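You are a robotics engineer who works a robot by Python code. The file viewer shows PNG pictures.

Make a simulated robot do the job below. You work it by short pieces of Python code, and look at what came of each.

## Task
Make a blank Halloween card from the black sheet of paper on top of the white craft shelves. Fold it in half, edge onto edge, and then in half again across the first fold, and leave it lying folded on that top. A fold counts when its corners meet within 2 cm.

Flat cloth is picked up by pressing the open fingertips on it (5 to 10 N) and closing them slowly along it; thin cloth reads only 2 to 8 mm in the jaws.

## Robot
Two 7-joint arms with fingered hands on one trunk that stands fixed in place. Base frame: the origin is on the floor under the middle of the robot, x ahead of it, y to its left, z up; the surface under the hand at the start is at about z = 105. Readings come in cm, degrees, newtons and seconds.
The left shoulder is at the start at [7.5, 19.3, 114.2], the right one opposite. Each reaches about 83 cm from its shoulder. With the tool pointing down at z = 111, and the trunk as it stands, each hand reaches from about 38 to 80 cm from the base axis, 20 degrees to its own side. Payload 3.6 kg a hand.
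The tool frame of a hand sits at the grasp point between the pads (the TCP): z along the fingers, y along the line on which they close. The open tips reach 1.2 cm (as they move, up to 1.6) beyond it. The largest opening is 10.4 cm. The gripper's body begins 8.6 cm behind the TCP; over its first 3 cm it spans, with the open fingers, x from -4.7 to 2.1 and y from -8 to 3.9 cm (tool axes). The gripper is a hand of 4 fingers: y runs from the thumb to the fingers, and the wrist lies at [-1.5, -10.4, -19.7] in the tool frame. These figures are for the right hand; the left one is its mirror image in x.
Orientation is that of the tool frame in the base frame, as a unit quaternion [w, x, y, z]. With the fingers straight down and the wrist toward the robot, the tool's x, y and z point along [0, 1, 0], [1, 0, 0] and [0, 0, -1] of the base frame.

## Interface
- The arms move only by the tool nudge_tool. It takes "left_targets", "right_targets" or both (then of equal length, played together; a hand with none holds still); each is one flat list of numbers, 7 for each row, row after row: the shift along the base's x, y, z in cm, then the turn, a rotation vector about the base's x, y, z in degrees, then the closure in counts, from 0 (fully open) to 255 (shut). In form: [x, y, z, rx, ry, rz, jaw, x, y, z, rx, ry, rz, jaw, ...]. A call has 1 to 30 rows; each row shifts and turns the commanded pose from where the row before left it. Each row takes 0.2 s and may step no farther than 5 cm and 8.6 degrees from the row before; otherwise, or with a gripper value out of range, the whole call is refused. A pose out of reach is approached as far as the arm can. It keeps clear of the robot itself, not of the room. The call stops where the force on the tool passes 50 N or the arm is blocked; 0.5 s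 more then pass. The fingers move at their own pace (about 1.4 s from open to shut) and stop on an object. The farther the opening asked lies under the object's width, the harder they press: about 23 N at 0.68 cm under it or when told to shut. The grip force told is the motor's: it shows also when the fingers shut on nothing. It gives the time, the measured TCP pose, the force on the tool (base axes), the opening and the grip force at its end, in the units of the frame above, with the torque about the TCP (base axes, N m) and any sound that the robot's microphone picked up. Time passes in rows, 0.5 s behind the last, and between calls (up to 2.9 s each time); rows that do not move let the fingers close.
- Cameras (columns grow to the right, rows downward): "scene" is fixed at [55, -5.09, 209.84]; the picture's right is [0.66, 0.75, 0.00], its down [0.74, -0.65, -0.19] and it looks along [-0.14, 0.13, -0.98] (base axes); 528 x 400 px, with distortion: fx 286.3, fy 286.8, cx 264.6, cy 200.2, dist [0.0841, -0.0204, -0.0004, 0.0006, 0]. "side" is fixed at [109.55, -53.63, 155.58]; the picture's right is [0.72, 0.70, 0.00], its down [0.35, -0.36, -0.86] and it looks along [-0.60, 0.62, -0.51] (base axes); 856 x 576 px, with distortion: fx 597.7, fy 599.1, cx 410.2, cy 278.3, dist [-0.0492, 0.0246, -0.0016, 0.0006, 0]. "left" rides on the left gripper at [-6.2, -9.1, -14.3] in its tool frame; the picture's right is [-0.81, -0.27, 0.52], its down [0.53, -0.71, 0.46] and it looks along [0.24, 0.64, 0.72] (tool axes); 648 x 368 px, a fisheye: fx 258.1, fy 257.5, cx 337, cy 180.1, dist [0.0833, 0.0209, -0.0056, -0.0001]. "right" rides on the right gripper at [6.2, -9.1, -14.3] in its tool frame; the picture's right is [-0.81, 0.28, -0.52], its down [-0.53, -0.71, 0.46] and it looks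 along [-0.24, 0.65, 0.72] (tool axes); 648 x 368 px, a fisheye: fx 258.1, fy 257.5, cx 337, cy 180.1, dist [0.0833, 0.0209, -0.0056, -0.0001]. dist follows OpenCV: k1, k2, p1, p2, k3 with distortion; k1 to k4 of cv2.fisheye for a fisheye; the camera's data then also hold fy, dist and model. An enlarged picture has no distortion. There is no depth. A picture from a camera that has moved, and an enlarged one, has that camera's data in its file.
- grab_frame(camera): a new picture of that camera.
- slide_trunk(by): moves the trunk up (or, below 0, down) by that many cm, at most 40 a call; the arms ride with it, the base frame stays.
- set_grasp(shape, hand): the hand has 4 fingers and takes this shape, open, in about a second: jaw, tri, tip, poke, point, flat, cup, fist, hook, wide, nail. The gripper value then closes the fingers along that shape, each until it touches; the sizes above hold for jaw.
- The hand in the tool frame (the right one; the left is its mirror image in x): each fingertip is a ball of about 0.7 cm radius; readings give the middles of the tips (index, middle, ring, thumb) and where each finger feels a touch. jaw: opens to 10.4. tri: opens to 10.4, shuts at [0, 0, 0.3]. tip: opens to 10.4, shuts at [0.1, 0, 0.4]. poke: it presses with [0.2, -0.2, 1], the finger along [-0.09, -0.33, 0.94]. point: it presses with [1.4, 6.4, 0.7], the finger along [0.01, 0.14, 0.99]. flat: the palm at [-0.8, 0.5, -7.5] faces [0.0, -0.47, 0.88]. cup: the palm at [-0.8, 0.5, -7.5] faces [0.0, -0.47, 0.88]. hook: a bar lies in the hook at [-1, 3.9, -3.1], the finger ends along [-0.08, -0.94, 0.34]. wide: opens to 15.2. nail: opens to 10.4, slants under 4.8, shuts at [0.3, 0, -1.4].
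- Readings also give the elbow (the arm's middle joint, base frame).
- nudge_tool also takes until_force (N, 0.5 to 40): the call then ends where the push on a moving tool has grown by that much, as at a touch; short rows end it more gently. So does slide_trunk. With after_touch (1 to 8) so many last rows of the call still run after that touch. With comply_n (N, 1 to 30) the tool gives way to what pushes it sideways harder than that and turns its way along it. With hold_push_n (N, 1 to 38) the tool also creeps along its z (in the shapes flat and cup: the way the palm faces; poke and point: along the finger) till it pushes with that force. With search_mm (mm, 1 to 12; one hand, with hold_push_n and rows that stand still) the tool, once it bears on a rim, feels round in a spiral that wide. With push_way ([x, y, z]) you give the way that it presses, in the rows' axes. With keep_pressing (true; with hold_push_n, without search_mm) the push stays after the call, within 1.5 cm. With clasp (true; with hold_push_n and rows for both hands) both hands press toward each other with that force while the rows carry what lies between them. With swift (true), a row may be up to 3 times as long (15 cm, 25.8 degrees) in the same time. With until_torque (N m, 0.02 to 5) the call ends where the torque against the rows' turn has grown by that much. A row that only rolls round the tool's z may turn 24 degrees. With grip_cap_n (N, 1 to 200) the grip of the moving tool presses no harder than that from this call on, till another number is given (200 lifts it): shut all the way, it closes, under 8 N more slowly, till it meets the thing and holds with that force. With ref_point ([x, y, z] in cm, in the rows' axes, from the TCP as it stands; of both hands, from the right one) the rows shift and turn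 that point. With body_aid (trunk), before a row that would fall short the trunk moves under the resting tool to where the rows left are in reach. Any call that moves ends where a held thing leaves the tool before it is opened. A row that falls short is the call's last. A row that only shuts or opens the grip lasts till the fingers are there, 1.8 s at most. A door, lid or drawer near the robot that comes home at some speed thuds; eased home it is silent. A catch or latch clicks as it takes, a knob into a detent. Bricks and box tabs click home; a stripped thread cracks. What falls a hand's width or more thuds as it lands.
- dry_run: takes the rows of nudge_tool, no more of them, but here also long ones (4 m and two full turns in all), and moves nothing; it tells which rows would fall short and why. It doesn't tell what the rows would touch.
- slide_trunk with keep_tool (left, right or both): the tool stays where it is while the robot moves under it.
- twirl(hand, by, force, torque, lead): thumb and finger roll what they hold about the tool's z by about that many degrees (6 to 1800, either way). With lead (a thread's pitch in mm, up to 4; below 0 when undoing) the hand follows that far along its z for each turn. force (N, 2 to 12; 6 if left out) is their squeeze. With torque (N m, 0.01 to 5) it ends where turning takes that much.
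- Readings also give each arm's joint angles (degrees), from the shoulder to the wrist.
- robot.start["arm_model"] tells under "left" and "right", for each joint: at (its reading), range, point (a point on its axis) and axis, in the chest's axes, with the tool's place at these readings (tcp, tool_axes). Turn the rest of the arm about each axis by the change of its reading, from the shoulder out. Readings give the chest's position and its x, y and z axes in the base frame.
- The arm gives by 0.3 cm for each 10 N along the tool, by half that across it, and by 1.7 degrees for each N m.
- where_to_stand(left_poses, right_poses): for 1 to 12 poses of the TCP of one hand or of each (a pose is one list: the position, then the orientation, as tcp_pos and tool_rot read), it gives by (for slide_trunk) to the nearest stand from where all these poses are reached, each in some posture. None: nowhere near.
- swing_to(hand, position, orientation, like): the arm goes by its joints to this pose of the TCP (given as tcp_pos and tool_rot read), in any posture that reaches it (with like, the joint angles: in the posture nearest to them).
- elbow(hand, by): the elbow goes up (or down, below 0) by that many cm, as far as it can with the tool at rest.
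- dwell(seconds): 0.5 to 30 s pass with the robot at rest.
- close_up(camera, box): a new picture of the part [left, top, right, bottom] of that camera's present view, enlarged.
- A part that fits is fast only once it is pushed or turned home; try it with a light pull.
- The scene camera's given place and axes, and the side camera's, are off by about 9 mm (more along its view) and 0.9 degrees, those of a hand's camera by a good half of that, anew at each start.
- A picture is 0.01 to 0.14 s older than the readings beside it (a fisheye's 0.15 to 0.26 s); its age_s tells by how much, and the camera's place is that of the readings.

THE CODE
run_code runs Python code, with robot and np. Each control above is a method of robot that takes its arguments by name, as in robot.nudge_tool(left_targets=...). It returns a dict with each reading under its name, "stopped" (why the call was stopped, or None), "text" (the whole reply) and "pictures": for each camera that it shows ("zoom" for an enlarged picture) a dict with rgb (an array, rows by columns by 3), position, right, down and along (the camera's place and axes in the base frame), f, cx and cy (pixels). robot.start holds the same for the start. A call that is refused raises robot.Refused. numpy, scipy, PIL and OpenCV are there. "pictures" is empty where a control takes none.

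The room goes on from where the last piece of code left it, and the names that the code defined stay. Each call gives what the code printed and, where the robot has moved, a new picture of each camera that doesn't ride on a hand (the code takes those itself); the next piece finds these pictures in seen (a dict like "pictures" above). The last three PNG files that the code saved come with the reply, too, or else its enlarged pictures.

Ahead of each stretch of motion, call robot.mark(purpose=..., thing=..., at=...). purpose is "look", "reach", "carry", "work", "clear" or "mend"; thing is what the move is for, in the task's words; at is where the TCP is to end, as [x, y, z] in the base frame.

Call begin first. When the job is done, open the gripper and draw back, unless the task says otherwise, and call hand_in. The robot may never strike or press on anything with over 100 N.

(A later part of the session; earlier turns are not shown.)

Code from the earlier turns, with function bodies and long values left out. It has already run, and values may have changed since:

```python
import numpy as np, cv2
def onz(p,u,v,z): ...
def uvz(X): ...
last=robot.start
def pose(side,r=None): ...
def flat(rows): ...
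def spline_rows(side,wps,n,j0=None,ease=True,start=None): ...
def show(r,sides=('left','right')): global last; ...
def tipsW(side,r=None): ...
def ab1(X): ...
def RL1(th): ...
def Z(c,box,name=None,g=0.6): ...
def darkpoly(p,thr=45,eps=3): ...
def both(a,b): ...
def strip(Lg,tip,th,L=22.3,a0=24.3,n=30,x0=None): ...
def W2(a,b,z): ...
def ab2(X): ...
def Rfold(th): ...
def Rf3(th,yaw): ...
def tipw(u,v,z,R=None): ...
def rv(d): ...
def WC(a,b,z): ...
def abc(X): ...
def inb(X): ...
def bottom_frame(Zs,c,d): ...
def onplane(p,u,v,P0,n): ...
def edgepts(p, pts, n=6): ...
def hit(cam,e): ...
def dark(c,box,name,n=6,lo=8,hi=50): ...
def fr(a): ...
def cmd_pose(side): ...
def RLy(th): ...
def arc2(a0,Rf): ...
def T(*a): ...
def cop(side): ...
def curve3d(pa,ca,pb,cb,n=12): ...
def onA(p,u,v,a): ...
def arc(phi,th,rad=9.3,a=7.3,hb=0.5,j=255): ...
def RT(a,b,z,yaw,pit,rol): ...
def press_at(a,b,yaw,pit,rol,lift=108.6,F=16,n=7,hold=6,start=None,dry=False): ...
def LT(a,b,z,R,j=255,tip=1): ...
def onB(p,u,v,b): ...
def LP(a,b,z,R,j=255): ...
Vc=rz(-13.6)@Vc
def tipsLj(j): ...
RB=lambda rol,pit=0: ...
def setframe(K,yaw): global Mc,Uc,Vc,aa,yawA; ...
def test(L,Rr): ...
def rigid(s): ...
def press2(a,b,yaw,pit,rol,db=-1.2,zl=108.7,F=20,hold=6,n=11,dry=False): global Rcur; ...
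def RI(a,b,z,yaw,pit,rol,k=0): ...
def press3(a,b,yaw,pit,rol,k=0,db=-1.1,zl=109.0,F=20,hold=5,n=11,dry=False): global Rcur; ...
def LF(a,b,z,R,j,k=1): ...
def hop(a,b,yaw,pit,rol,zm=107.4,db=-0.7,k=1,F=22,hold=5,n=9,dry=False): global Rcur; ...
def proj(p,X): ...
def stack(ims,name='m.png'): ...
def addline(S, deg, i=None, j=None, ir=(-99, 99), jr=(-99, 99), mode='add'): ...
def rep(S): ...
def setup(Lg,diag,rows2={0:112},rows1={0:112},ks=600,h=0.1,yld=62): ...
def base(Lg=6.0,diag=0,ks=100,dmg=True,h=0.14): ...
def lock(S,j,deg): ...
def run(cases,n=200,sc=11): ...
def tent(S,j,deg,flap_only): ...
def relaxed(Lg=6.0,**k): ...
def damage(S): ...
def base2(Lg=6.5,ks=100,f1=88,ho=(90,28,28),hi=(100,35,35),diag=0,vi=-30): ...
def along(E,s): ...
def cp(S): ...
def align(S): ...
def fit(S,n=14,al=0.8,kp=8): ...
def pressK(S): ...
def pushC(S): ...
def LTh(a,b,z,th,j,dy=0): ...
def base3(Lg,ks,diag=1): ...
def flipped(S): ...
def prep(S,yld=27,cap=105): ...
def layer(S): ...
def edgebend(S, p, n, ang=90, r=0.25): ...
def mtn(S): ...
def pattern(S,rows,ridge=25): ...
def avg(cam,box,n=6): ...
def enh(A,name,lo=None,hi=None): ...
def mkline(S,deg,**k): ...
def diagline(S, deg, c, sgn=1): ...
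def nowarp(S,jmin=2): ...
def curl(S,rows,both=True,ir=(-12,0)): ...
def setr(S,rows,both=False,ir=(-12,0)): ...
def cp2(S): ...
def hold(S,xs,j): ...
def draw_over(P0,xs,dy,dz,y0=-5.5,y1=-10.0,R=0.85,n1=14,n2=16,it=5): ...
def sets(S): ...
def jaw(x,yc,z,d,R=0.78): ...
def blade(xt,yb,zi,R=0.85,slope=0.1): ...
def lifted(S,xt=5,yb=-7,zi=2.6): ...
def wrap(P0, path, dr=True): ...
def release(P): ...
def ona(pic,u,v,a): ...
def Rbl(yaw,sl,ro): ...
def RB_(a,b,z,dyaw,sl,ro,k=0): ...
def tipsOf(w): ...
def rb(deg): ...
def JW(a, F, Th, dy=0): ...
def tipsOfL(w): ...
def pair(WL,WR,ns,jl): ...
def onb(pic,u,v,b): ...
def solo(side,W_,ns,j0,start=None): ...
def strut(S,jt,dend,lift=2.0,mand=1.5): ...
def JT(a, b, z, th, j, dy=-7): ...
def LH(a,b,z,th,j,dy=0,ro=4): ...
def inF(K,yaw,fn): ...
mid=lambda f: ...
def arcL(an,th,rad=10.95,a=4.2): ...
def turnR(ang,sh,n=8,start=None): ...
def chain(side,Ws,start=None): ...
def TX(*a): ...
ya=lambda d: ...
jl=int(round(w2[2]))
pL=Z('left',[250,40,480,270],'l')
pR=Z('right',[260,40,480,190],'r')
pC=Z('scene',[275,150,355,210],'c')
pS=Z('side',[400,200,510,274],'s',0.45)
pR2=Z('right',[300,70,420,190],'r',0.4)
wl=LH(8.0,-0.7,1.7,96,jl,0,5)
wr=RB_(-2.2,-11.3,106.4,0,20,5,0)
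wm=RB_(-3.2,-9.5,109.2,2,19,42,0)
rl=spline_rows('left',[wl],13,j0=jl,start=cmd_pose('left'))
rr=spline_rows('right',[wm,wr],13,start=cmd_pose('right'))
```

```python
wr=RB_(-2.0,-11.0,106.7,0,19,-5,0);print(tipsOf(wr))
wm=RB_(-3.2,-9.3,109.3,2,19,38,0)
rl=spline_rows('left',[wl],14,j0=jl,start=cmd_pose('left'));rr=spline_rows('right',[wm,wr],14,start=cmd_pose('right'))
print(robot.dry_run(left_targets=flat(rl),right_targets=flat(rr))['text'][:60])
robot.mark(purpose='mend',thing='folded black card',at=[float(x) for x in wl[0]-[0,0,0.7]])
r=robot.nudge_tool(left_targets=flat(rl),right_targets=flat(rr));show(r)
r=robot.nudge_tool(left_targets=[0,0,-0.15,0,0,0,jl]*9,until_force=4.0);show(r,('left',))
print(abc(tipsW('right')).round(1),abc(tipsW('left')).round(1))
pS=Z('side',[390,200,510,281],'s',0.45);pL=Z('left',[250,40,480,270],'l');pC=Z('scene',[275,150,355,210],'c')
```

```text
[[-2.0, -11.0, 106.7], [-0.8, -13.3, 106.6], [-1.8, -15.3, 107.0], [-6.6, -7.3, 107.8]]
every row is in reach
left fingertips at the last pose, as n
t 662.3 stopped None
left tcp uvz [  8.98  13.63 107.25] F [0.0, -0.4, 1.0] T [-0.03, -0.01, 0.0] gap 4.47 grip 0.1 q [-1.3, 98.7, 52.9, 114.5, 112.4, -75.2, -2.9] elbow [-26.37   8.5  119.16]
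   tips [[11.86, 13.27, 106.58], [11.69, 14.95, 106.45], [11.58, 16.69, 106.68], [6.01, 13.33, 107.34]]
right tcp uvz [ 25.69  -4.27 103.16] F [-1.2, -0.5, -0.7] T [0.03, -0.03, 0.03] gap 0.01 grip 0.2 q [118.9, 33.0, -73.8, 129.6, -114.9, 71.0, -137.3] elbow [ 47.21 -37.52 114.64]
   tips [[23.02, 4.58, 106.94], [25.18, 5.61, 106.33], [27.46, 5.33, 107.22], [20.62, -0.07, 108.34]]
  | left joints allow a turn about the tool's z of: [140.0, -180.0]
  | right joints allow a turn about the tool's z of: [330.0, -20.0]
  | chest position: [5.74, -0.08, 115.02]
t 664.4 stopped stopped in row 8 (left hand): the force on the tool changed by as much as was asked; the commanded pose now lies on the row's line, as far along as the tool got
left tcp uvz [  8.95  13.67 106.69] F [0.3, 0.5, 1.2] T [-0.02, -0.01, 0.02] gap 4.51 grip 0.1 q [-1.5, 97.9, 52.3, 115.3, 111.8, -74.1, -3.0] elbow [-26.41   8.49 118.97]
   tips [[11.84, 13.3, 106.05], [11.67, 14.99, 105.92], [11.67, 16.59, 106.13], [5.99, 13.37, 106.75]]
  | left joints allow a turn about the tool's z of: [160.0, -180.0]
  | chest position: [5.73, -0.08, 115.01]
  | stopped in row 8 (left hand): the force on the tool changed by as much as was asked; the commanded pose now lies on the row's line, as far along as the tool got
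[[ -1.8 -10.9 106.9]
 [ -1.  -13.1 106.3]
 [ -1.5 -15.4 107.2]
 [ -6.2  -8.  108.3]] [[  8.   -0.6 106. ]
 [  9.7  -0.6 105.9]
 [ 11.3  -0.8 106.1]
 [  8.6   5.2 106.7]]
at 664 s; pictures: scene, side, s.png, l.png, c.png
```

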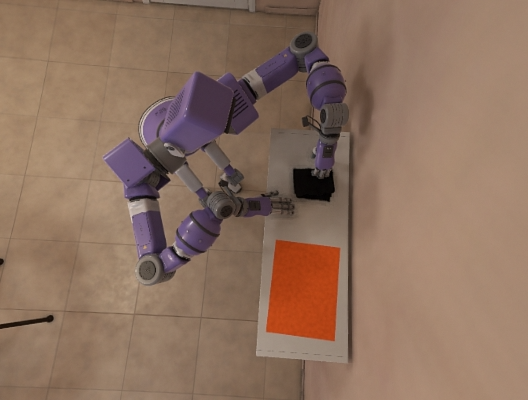

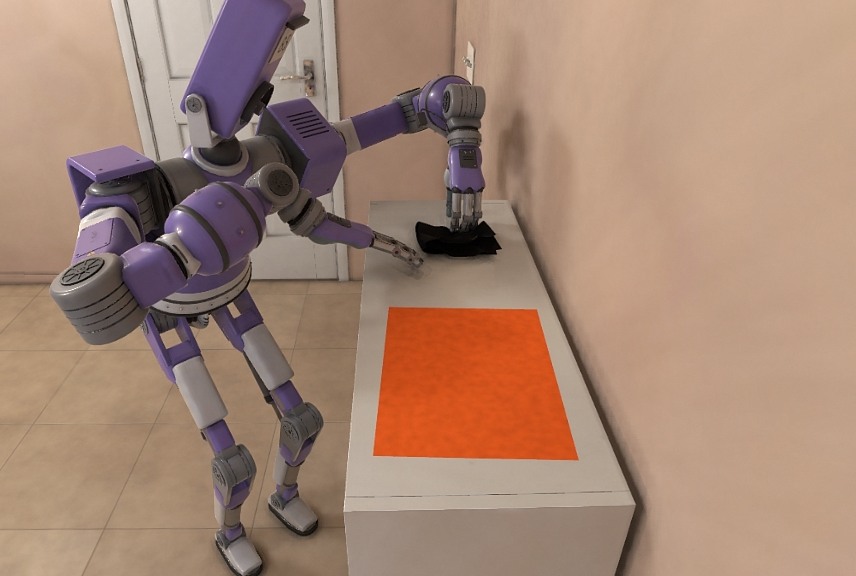

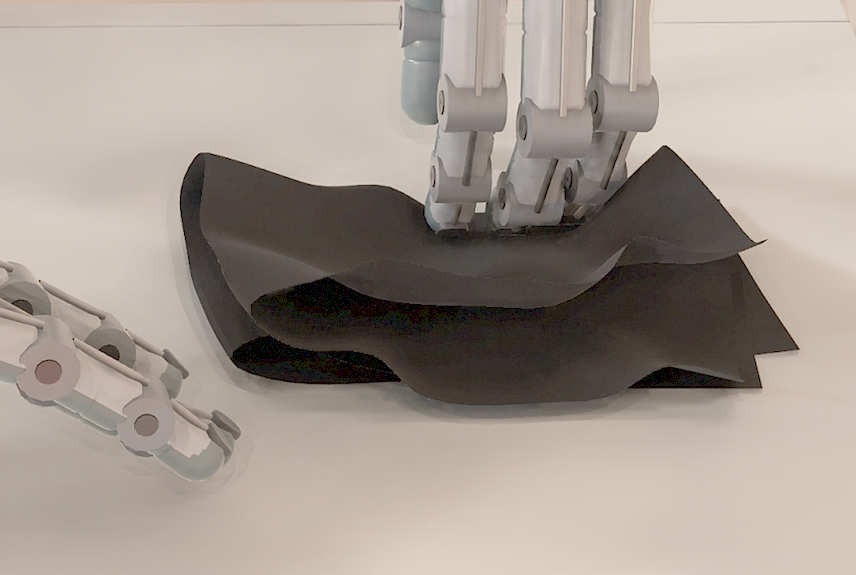

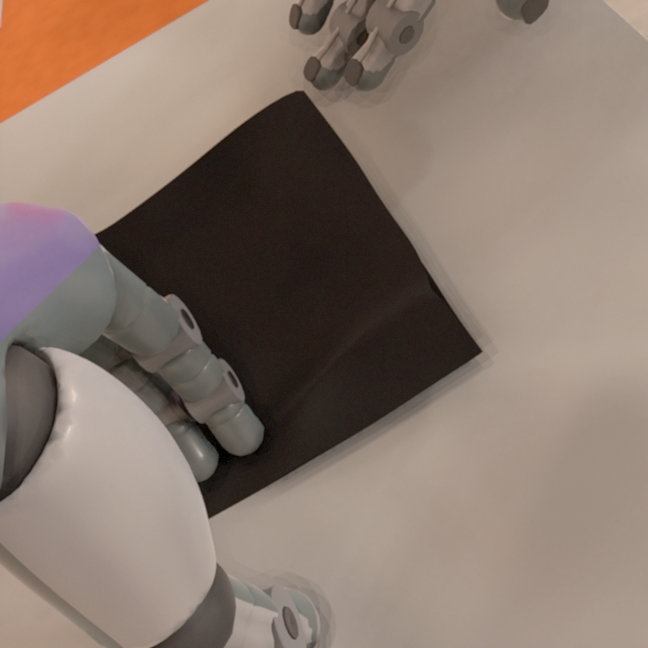

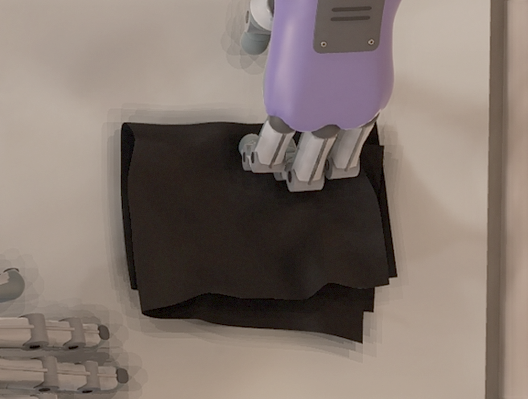

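```python
r=robot.nudge_tool(left_targets=[0,0,0,0,0,0,jl]*3,hold_push_n=4.5,push_way=[0,0,-1],keep_pressing=True);show(r,('left',))
pS=Z('side',[390,200,510,281],'s',0.45);pL=Z('left',[250,40,480,270],'l');pC=Z('scene',[275,150,355,210],'c')
print('M2',T((pS,251,308),(pC,142,314),(pL,303,91)),'M1',T((pS,232,357),(pC,131,289)),'K',T((pS,205,154),(pC,128,123),(pL,482,350)))
```

```text
t 665.2 stopped None
left tcp uvz [  8.95  13.66 106.69] F [-0.2, 0.0, 3.5] T [-0.06, -0.06, -0.01] gap 4.4 grip 0.2 q [-1.5, 97.8, 52.3, 115.3, 111.7, -74.1, -3.0] elbow [-26.51   8.44 118.81]
   tips [[11.81, 13.36, 106.07], [11.67, 14.98, 105.92], [11.63, 16.72, 106.2], [5.99, 13.36, 106.75]]
  | left_mean force: [-0.54, 0.26, 4.12]
  | left_still pressing with: 4.5
  | right_mean force: [-0.1, 0.4, 0.28]
  | left joints allow a turn about the tool's z of: [160.0, -180.0]
  | chest position: [5.72, -0.08, 115.02]
M2 ([0.5, -10.1, 108.2], [0.07, 0.15, 0.19]) M1 ([0.4, -8.3, 106.0], [0.0, 0.0]) K ([1.0, 1.3, 106.9], [0.46, 0.39, 0.53])
at 665 s; pictures: scene, side, s.png, l.png, c.png
```

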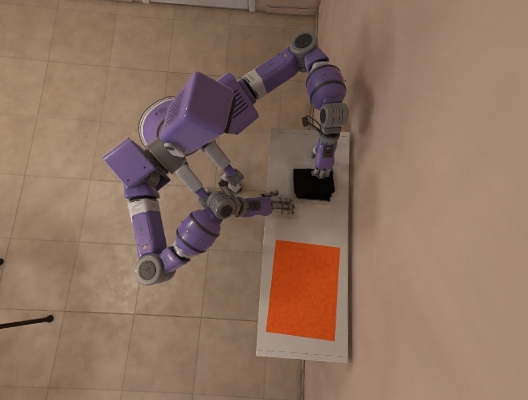

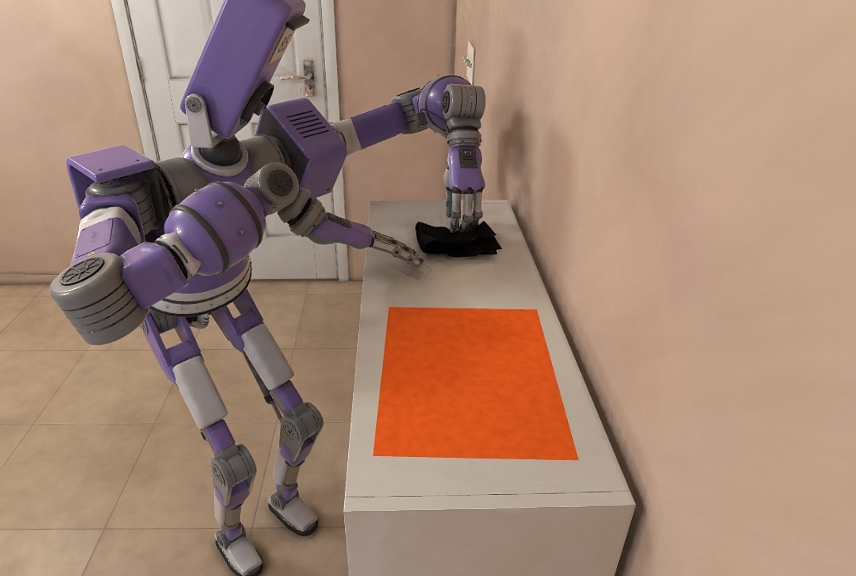

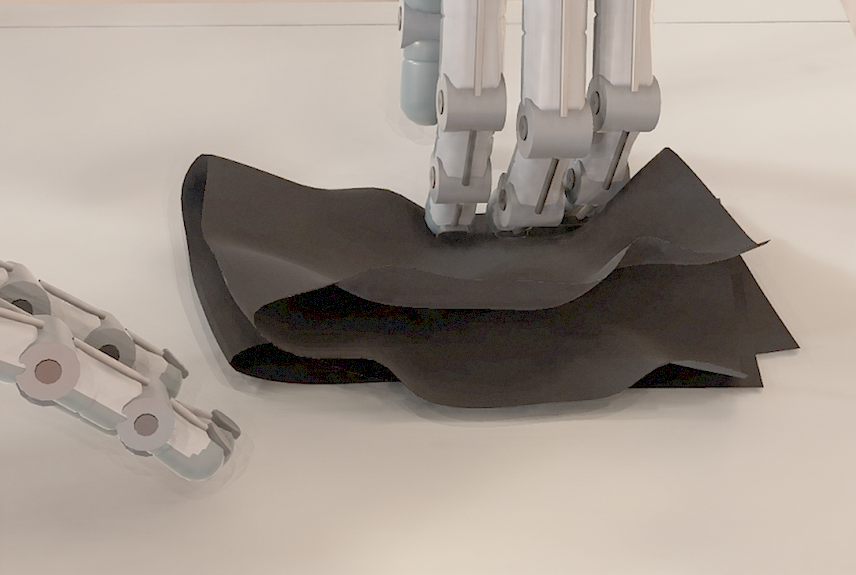

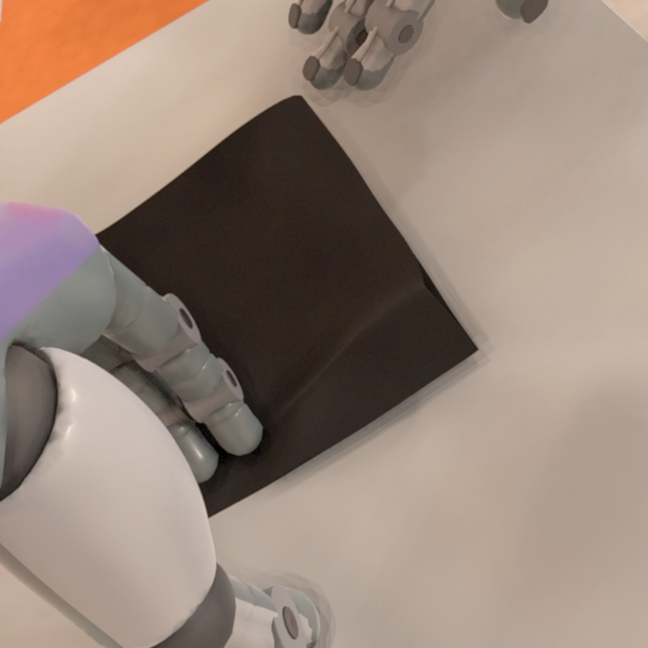

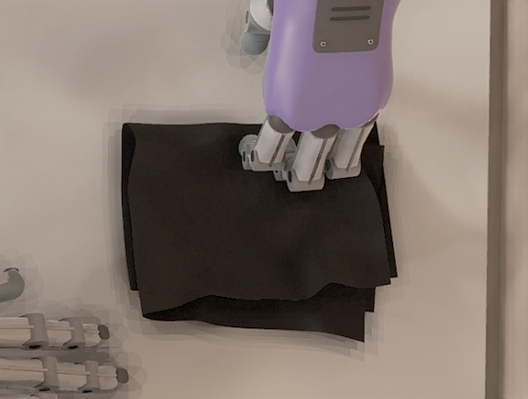

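```python
print([onb(pS,*px,-10.5) for px in ((255,322),(290,350),(330,358),(378,362),(400,385),(440,404))])
setframe(WC(0.7,1.3,0),50);print(abc(tipsW('right')).round(1),abc(tipsW('left')).round(1))
Wp=[RB_(-0.6,-11.1,106.0,3,18,-6,0),RB_(1.3,-11.0,105.95,3,18,-6,0),RB_(1.8,-10.1,107.5,3,17,5,0),RB_(2.7,-8.7,109.0,3,16,25,0)]
for w in Wp: print(tipsOf(w))
rr=solo('right',Wp,[3,3,4,5],0)
print(robot.dry_run(right_targets=flat(rr))['text'][:300])
```

```text
[[0.6, -10.5, 108.1], [1.5, -10.5, 107.2], [2.5, -10.5, 106.9], [3.7, -10.5, 106.7], [4.3, -10.5, 106.0], [5.3, -10.5, 105.4]]
[[ -1.9 -12.3 107. ]
 [ -1.  -14.5 106.3]
 [ -1.4 -16.8 107.2]
 [ -6.4  -9.7 108.4]] [[  7.4  -1.5 106.1]
 [  9.1  -1.5 105.9]
 [ 10.8  -1.5 106.2]
 [  7.7   4.3 106.7]]
[[-0.6, -11.1, 106.0], [0.7, -13.3, 106.0], [-0.1, -15.4, 106.3], [-5.4, -7.7, 107.0]]
[[1.3, -11.0, 106.0], [2.6, -13.2, 105.9], [1.8, -15.3, 106.3], [-3.5, -7.6, 107.0]]
[[1.8, -10.1, 107.5], [3.0, -12.3, 107.1], [2.0, -14.4, 107.0], [-2.9, -6.7, 109.1]]
[[2.7, -8.7, 109.0], [3.7, -10.8, 107.8], [2.5, -12.6, 107.2], [-1.6, -5.5, 111.7]]
every row is in reach
right fingertips at the last pose, as now bent (base frame): [[46.5, 19.4, 109.2], [48.4, 18.8, 107.6], [49.5, 16.6, 107.4], [42.1, 17.6, 111.8]]
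at 665 s; pictures: scene, side
```

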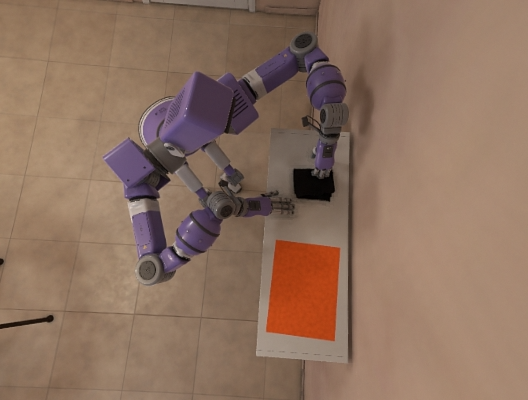

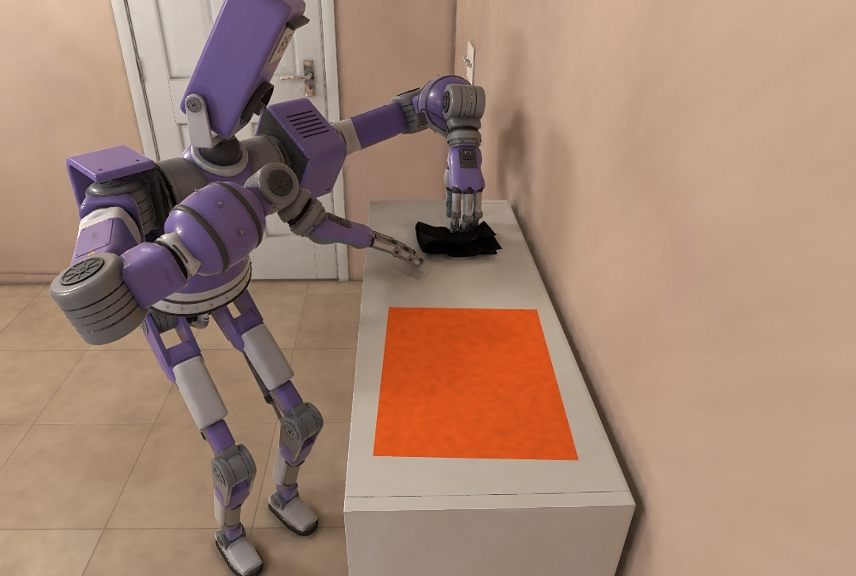

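```python
robot.mark(purpose='mend',thing='folded black card',at=[float(x) for x in Wp[-1][0]])
r=robot.nudge_tool(right_targets=flat(rr));show(r,('right',));print(abc(tipsW('right')).round(1),last['left_contact_force'])
pS=Z('side',[390,200,510,281],'s',0.45);pL=Z('left',[250,40,480,270],'l');pC=Z('scene',[275,150,355,210],'c')
```

```text
t 668.7 stopped None
right tcp uvz [ 18.35   0.06 104.97] F [-0.1, -0.1, 0.2] T [0.0, -0.04, 0.0] gap 0.01 grip 0.0 q [110.5, 24.4, -67.7, 123.1, -114.0, 65.0, -116.4] elbow [ 45.11 -33.29 110.34]
   tips [[19.24, 9.06, 109.23], [20.97, 9.77, 107.6], [23.32, 9.1, 107.29], [17.14, 4.78, 111.79]]
  | left_still pressing with: 4.5
  | right joints allow a turn about the tool's z of: [350.0, -30.0]
  | chest position: [5.73, -0.08, 115.02]
[[  2.8  -8.7 109.2]
 [  3.4 -10.5 107.6]
 [  2.6 -12.8 107.3]
 [ -1.4  -6.4 111.8]] [-0.6, 1.2, 4.9]
at 669 s; pictures: scene, side, s.png, l.png, c.png
```

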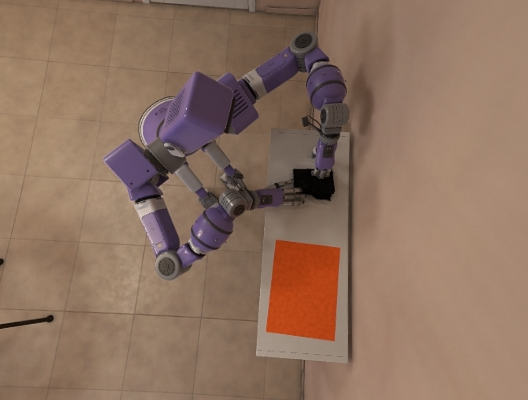

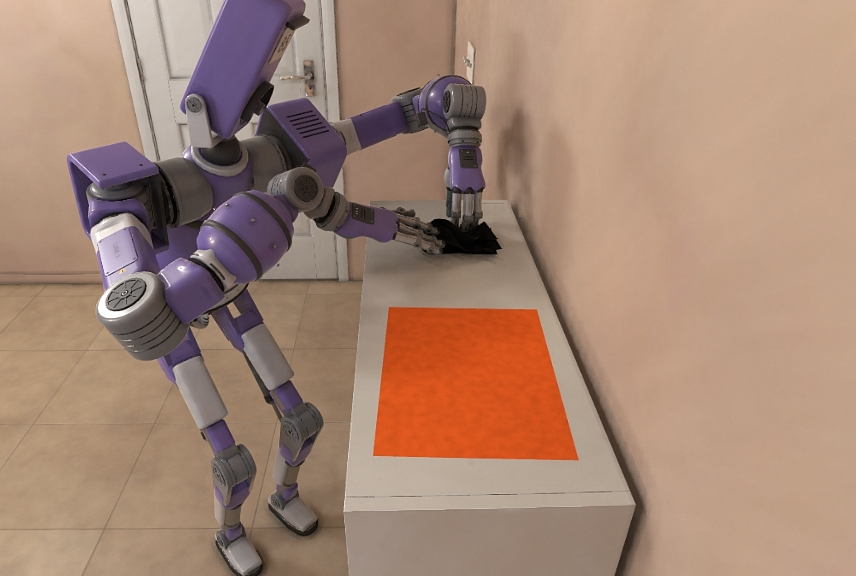

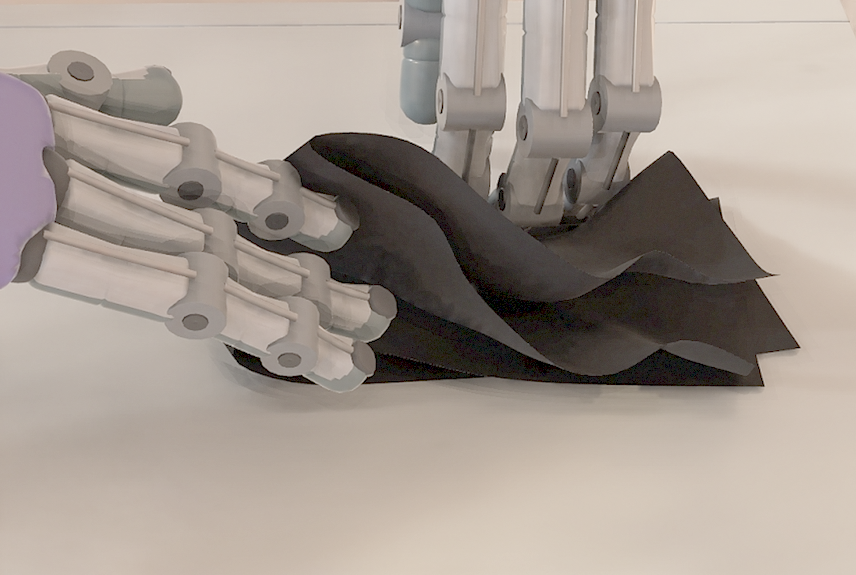

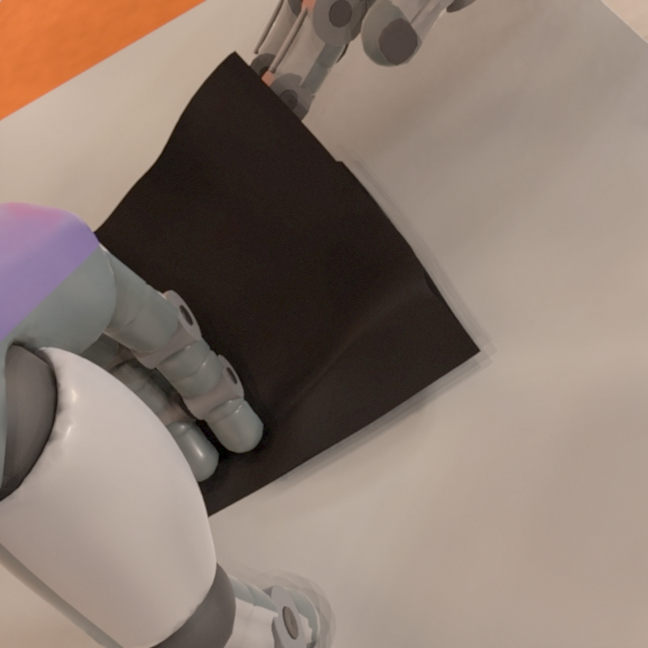

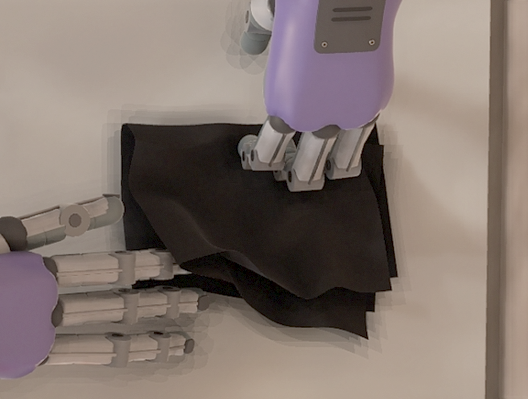

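```python
Wp=[RB_(4.4,-7.4,109.8,3,15,45,0),RB_(5.4,-6.4,110.4,2,13,70,0),RB_(5.9,-6.1,110.6,1,12,90,0)]
for w in Wp: print(tipsOf(w))
rr=solo('right',Wp,[5,5,4],0)
print(robot.dry_run(right_targets=flat(rr))['text'][:300])
robot.mark(purpose='mend',thing='folded black card',at=[float(x) for x in Wp[-1][0]])
r=robot.nudge_tool(right_targets=flat(rr));show(r,('right',));print(abc(tipsW('right')).round(1),last['left_contact_force'])
pS=Z('side',[390,190,510,271],'s',0.45);pL=Z('left',[250,40,480,270],'l');pC=Z('scene',[275,150,355,210],'c')
```

```text
[[4.4, -7.4, 109.8], [5.2, -9.0, 108.0], [3.9, -10.4, 106.8], [0.3, -4.9, 113.5]]
[[5.4, -6.4, 110.4], [6.1, -7.2, 108.1], [4.7, -7.8, 106.4], [1.5, -5.2, 114.8]]
[[5.9, -6.1, 110.6], [6.6, -6.2, 108.1], [5.1, -6.0, 106.3], [2.0, -6.1, 115.2]]
every row is in reach
right fingertips at the last pose, as now bent (base frame): [[46.7, 23.3, 110.6], [46.7, 24.0, 108.1], [46.2, 22.6, 106.2], [44.3, 20.2, 114.3]]
t 672.1 stopped None
right tcp uvz [ 10.59   4.25 110.82] F [0.0, -0.9, 0.3] T [-0.06, -0.08, -0.17] gap 9.61 grip 0.2 q [83.0, 13.2, -55.5, 124.0, -131.8, 50.6, -69.2] elbow [ 39.13 -31.63  96.95]
   tips [[16.87, 11.96, 110.35], [17.31, 12.69, 108.15], [16.8, 11.31, 105.99], [17.16, 8.19, 114.19]]
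  | left_still pressing with: 4.5
  | right joints allow a turn about the tool's z of: [360.0, -170.0]
  | chest position: [5.72, -0.09, 115.02]
[[  5.8  -6.5 110.3]
 [  6.5  -7.  108.2]
 [  5.1  -6.4 106. ]
 [  2.   -6.6 114.2]] [-0.5, 0.1, 4.3]
at 672 s; pictures: scene, side, s.png, l.png, c.png
```

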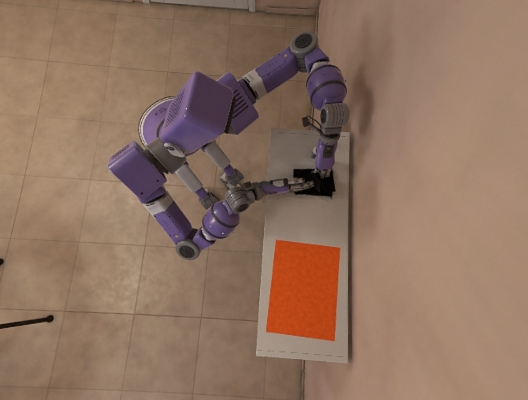

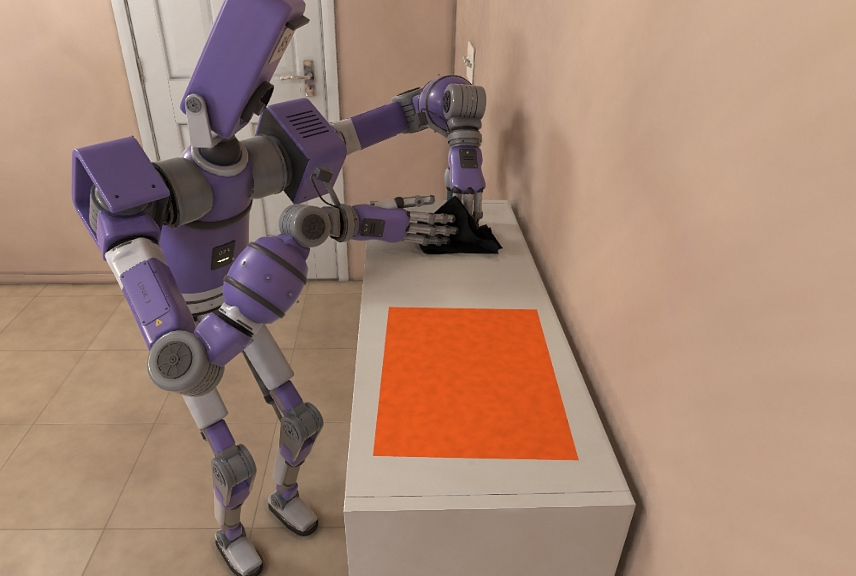

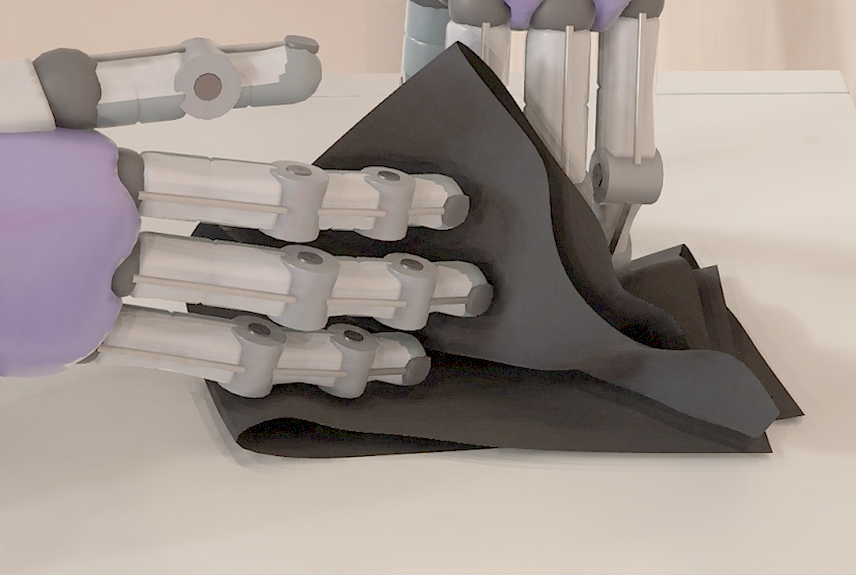

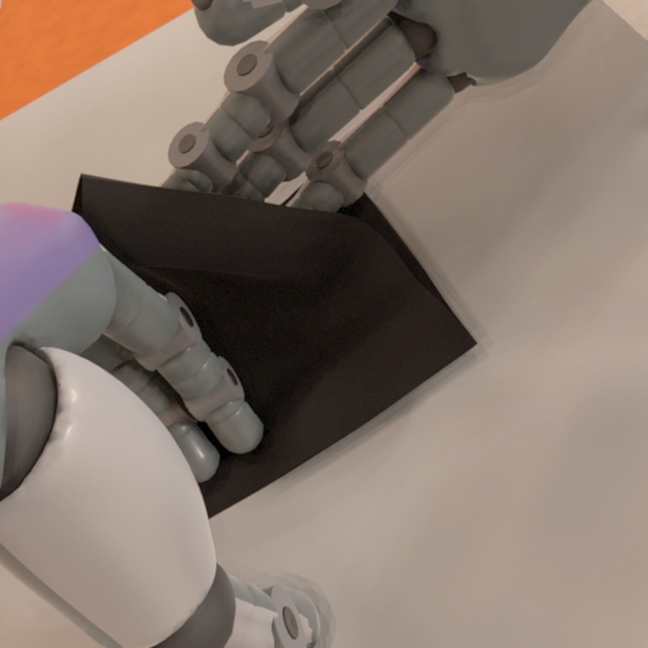

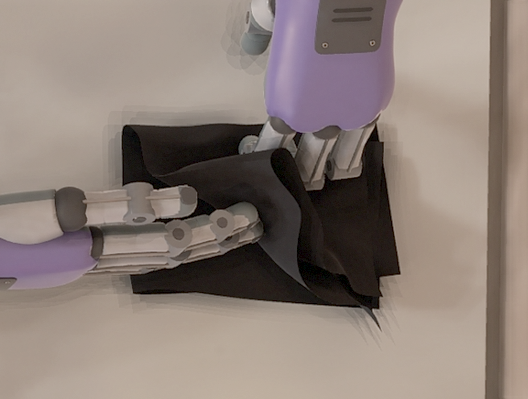

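```python
robot.mark(purpose='mend',thing='folded black card',at=[float(x) for x in pose('right')[0]-[0,0,0.4]])
r=robot.nudge_tool(right_targets=[0,0,-0.08,0,0,0,0]*3+[0,0,0,0,0,0,0]*2,hold_push_n=3.0,push_way=[0,0,-1],keep_pressing=True);show(r,('right',));print(abc(tipsW('right')).round(1))
pS=Z('side',[390,190,510,271],'s',0.45)
```

```text
t 674.0 stopped None
right tcp uvz [ 10.65   4.29 110.77] F [1.6, -1.6, 1.6] T [-0.04, -0.18, -0.24] gap 9.61 grip 0.1 q [82.6, 13.4, -55.6, 124.3, -132.5, 50.5, -69.2] elbow [ 39.02 -32.05  96.37]
   tips [[16.92, 12.01, 110.36], [16.84, 12.67, 108.05], [16.88, 11.37, 106.0], [17.2, 8.22, 114.19]]
  | left_mean force: [-0.63, 1.56, 4.09]
  | left_still pressing with: 4.5
  | right_mean force: [0.55, -2.3, 1.41]
  | right_still pressing with: 3
  | right joints allow a turn about the tool's z of: [360.0, -170.0]
  | chest position: [5.72, -0.1, 115.02]
[[  5.8  -6.6 110.4]
 [  6.5  -6.5 108. ]
 [  5.2  -6.5 106. ]
 [  2.   -6.7 114.2]]
at 674 s; pictures: scene, side, s.png
```

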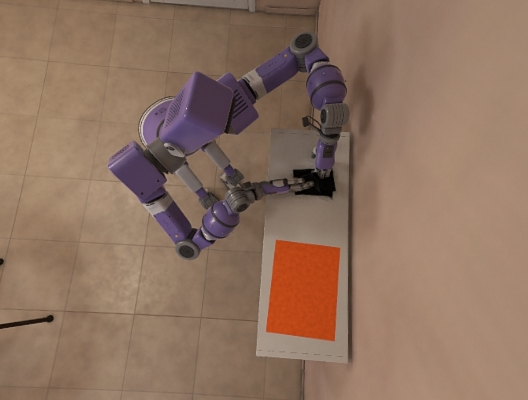

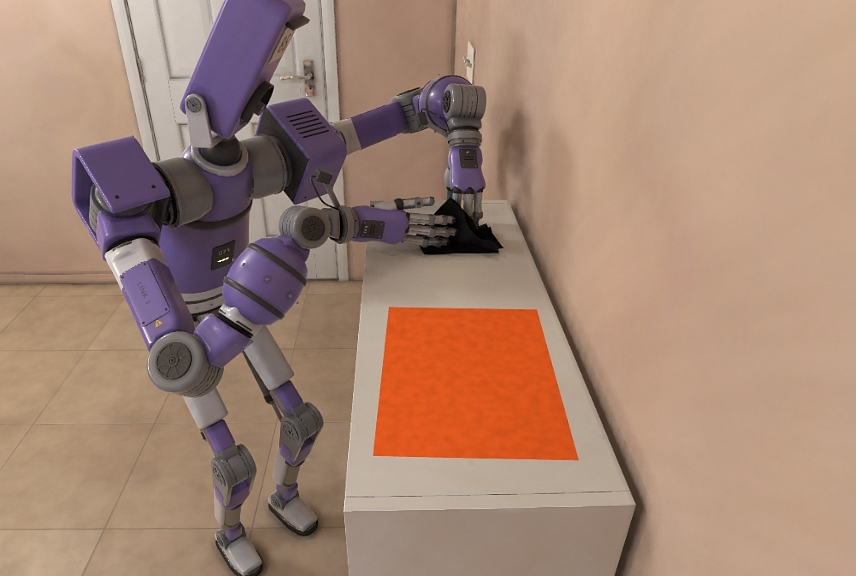

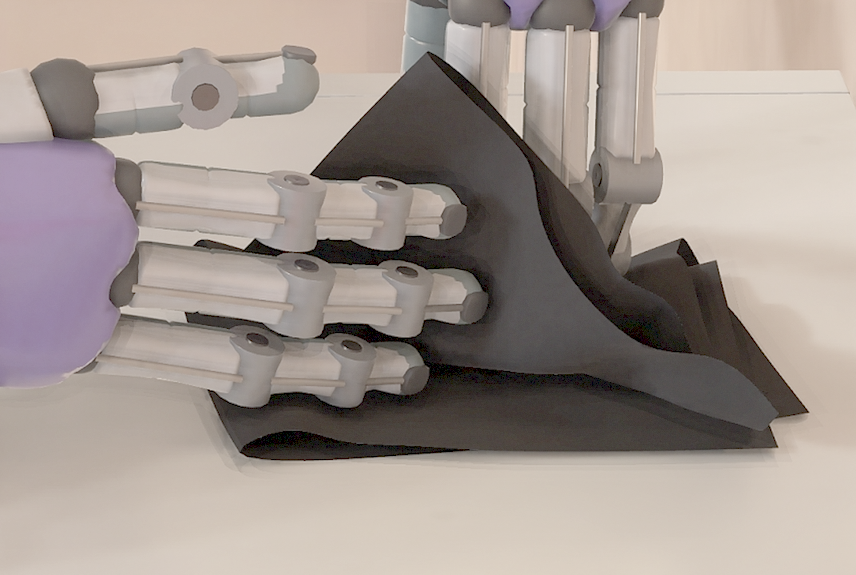

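```python
p0,R0=cmd_pose('left')
w1=(p0+[0,0,1.5]+0.4*Vc,R0,jl);w2=(p0+[0,0,6]+2.5*Vc,R0,jl);w3=JW(4.5,(-0.5,11.5),(5.5,12.1),0)
rl=spline_rows('left',[w1,w2,w3],12,j0=jl,start=(p0,R0))
print(robot.dry_run(left_targets=flat(rl))['text'][:60])
robot.mark(purpose='mend',thing='folded black card',at=[float(x) for x in w3[0]])
r=robot.nudge_tool(left_targets=flat(rl));show(r);print(abc(tipsW('right')).round(1),abc(tipsW('left')).round(1));jl=int(round(w3[2]))
pS=Z('side',[390,185,520,273],'s',0.45);pL=Z('left',[250,40,480,270],'l');pC=Z('scene',[275,150,355,210],'c')
```

```text
every row is in reach
left fingertips at the last pose, as n
t 676.8 stopped None
left tcp uvz [  7.98  10.86 117.11] F [-0.4, 0.2, 0.1] T [0.03, -0.01, -0.01] gap 4.43 grip 0.1 q [8.9, 105.8, 58.6, 111.1, 120.3, -85.5, -1.2] elbow [-25.42   7.88 123.54]
   tips [[10.89, 10.4, 116.41], [10.88, 12.13, 116.39], [10.83, 13.8, 116.84], [5.01, 10.72, 117.19]]
right tcp uvz [ 10.71   4.23 110.15] F [0.4, -1.2, 3.9] T [0.0, -0.29, -0.08] gap 9.61 grip 0.0 q [82.0, 13.8, -56.1, 124.0, -132.2, 49.4, -70.3] elbow [ 38.75 -32.22  96.47]
   tips [[16.95, 11.98, 109.74], [16.86, 12.72, 107.4], [16.75, 11.28, 105.66], [17.25, 8.19, 113.57]]
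  | right_still pressing with: 3
  | left joints allow a turn about the tool's z of: [100.0, -140.0]
  | chest position: [5.73, -0.08, 115.02]
[[  5.8  -6.6 109.7]
 [  6.6  -6.5 107.4]
 [  5.1  -6.4 105.7]
 [  2.   -6.7 113.6]] [[  4.5  -0.5 116.4]
 [  6.2  -0.5 116.4]
 [  7.9  -0.6 116.8]
 [  5.1   5.4 117.2]]
at 677 s; pictures: scene, side, s.png, l.png, c.png
```

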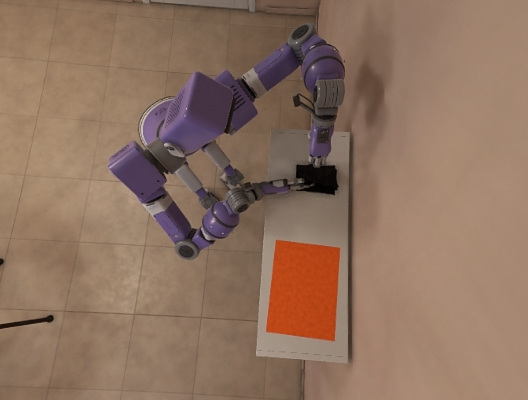

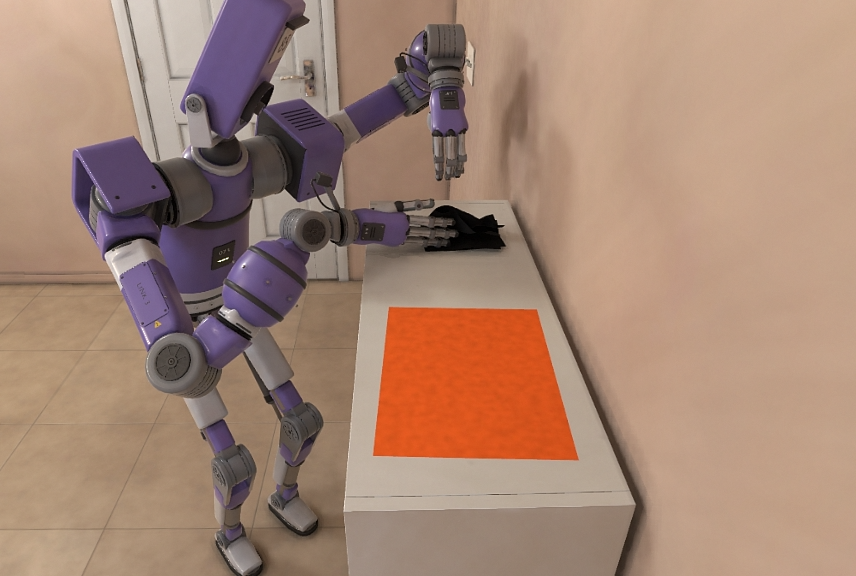

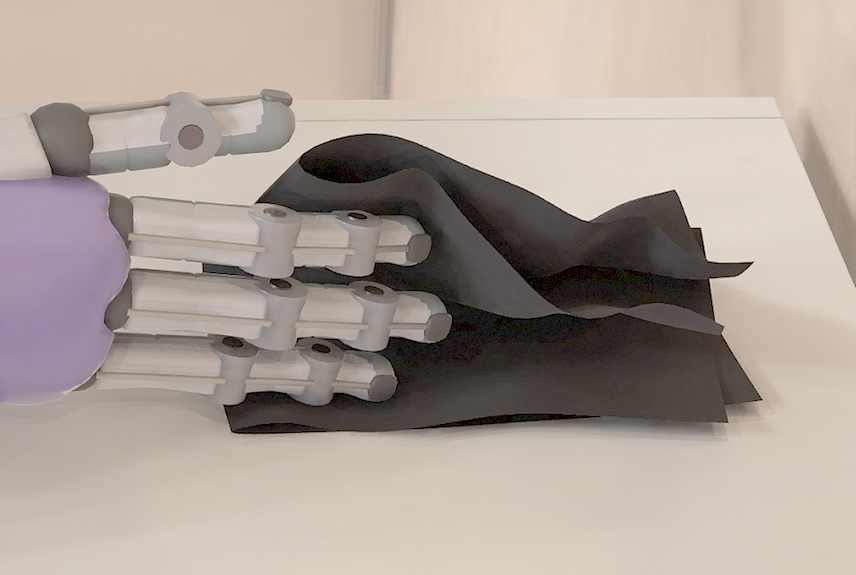

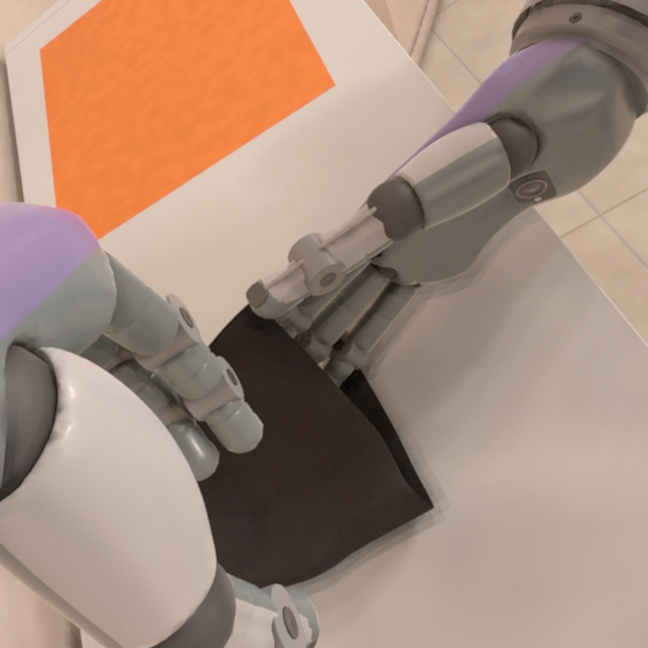

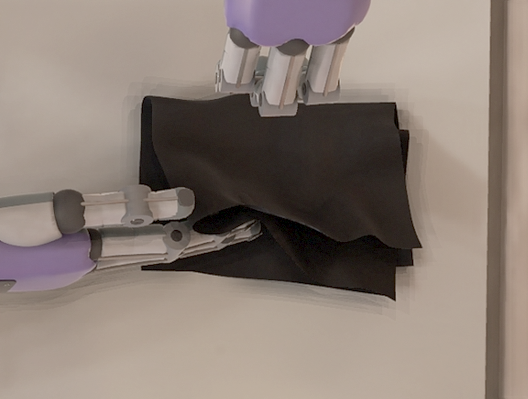

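```python
pR=Z('right',[240,10,480,190],'r');pS2=Z('side',[415,195,475,235],'s2',0.4)
print('K',T((pL,434,508),(pC,146,96)),abc(onz(pL,434,508,106)).round(1),'M1',T((pS,231,432),(pC,141,268)))
print('M2',T((pS,300,162),(pC,192,228),(pL,249,304)))
print('A',T((pS,727,421),(pC,395,290)),'D',T((pS,762,399),(pC,413,265)),'B',T((pS,722,332),(pC,396,301)),'C',T((pS,753,262),(pC,422,247)))
print([abc(onz(pC,*px,106.3)).round(1).tolist() for px in ((146,96),(200,100),(245,94),(300,102),(350,102),(395,102))])
print('inner edge',T((pS,415,168),(pC,262,221)),'outer edge',T((pS,375,134),(pC,247,205)))
```

```text
K ([1.3, 1.3, 106.2], [0.13, 0.13]) [  1.2   1.3 106. ] M1 ([0.9, -8.3, 105.1], [0.03, 0.03])
M2 ([2.8, -7.8, 112.9], [0.1, 0.1, 0.1])
A ([14.7, -9.9, 105.5], [0.13, 0.13]) D ([16.0, -8.5, 105.3], [0.01, 0.01]) B ([13.9, -11.2, 108.9], [0.08, 0.08]) C ([15.4, -8.4, 109.6], [0.03, 0.03])
[[1.5, 1.3, 106.3], [4.5, 1.0, 106.3], [7.0, 1.3, 106.3], [10.0, 0.8, 106.3], [12.8, 0.7, 106.3], [15.3, 0.6, 106.3]]
inner edge ([6.2, -7.5, 112.5], [0.26, 0.26]) outer edge ([5.3, -6.8, 113.3], [0.34, 0.34])
at 677 s; pictures: r.png, s2.png
```

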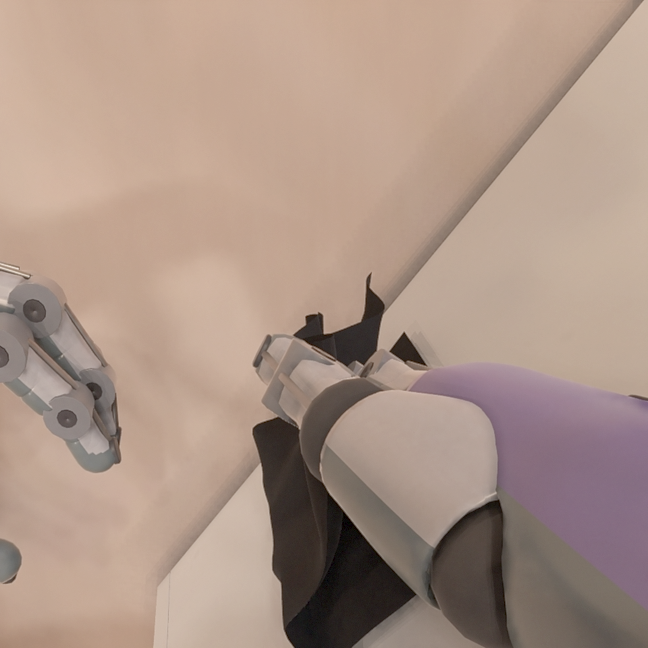

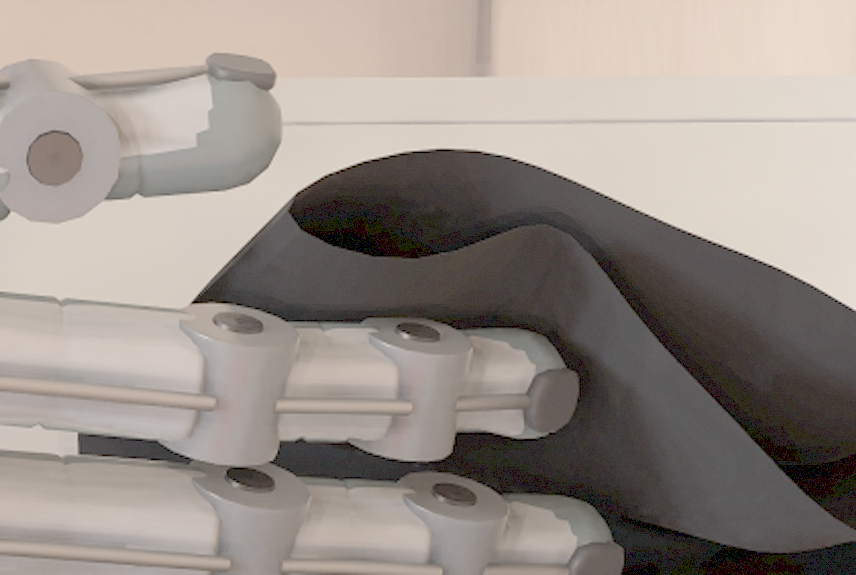

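```python
w1=LH(5.0,3.8,7.0,96,jl,-2,5);w2=LH(5.0,3.7,1.25,96,jl,-2,5);w3=LH(5.0,2.5,1.15,96,jl,-2,5)
print(tipsOfL(w3))
rl=spline_rows('left',[w1,w2,w3],14,j0=jl,start=cmd_pose('left'))
print(robot.dry_run(left_targets=flat(rl))['text'][:60])
robot.mark(purpose='mend',thing='folded black card',at=[float(x) for x in w3[0]])
r=robot.nudge_tool(left_targets=flat(rl));show(r,('left',));print(abc(tipsW('left')).round(1))
print(cmd_pose('right')[0]-pose('right')[0])
pS=Z('side',[390,185,520,273],'s',0.45);pL=Z('left',[250,40,480,270],'l');pR=Z('right',[240,60,440,230],'r')
```

```text
[[5.0, 2.5, 106.2], [6.7, 2.5, 105.9], [8.4, 2.3, 106.1], [5.9, 8.5, 106.8]]
every row is in reach
left fingertips at the last pose, as n
t 680.6 stopped None
left tcp uvz [  4.89  11.41 106.79] F [-0.2, 1.0, 0.1] T [0.0, 0.01, 0.03] gap 4.41 grip 0.0 q [6.3, 89.3, 51.0, 120.2, 113.0, -83.5, -6.1] elbow [-28.94   7.4  115.03]
   tips [[7.78, 10.81, 106.14], [7.73, 12.51, 105.96], [7.82, 14.23, 106.25], [1.91, 11.35, 106.87]]
  | right_still pressing with: 3
  | left joints allow a turn about the tool's z of: [160.0, -180.0]
  | chest position: [5.73, -0.07, 115.02]
[[  5.1   2.6 106.1]
 [  6.8   2.6 106. ]
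 [  8.5   2.4 106.2]
 [  5.9   8.5 106.9]]
[-0.04  0.08  0.04]
at 681 s; pictures: scene, side, s.png, l.png, r.png
```

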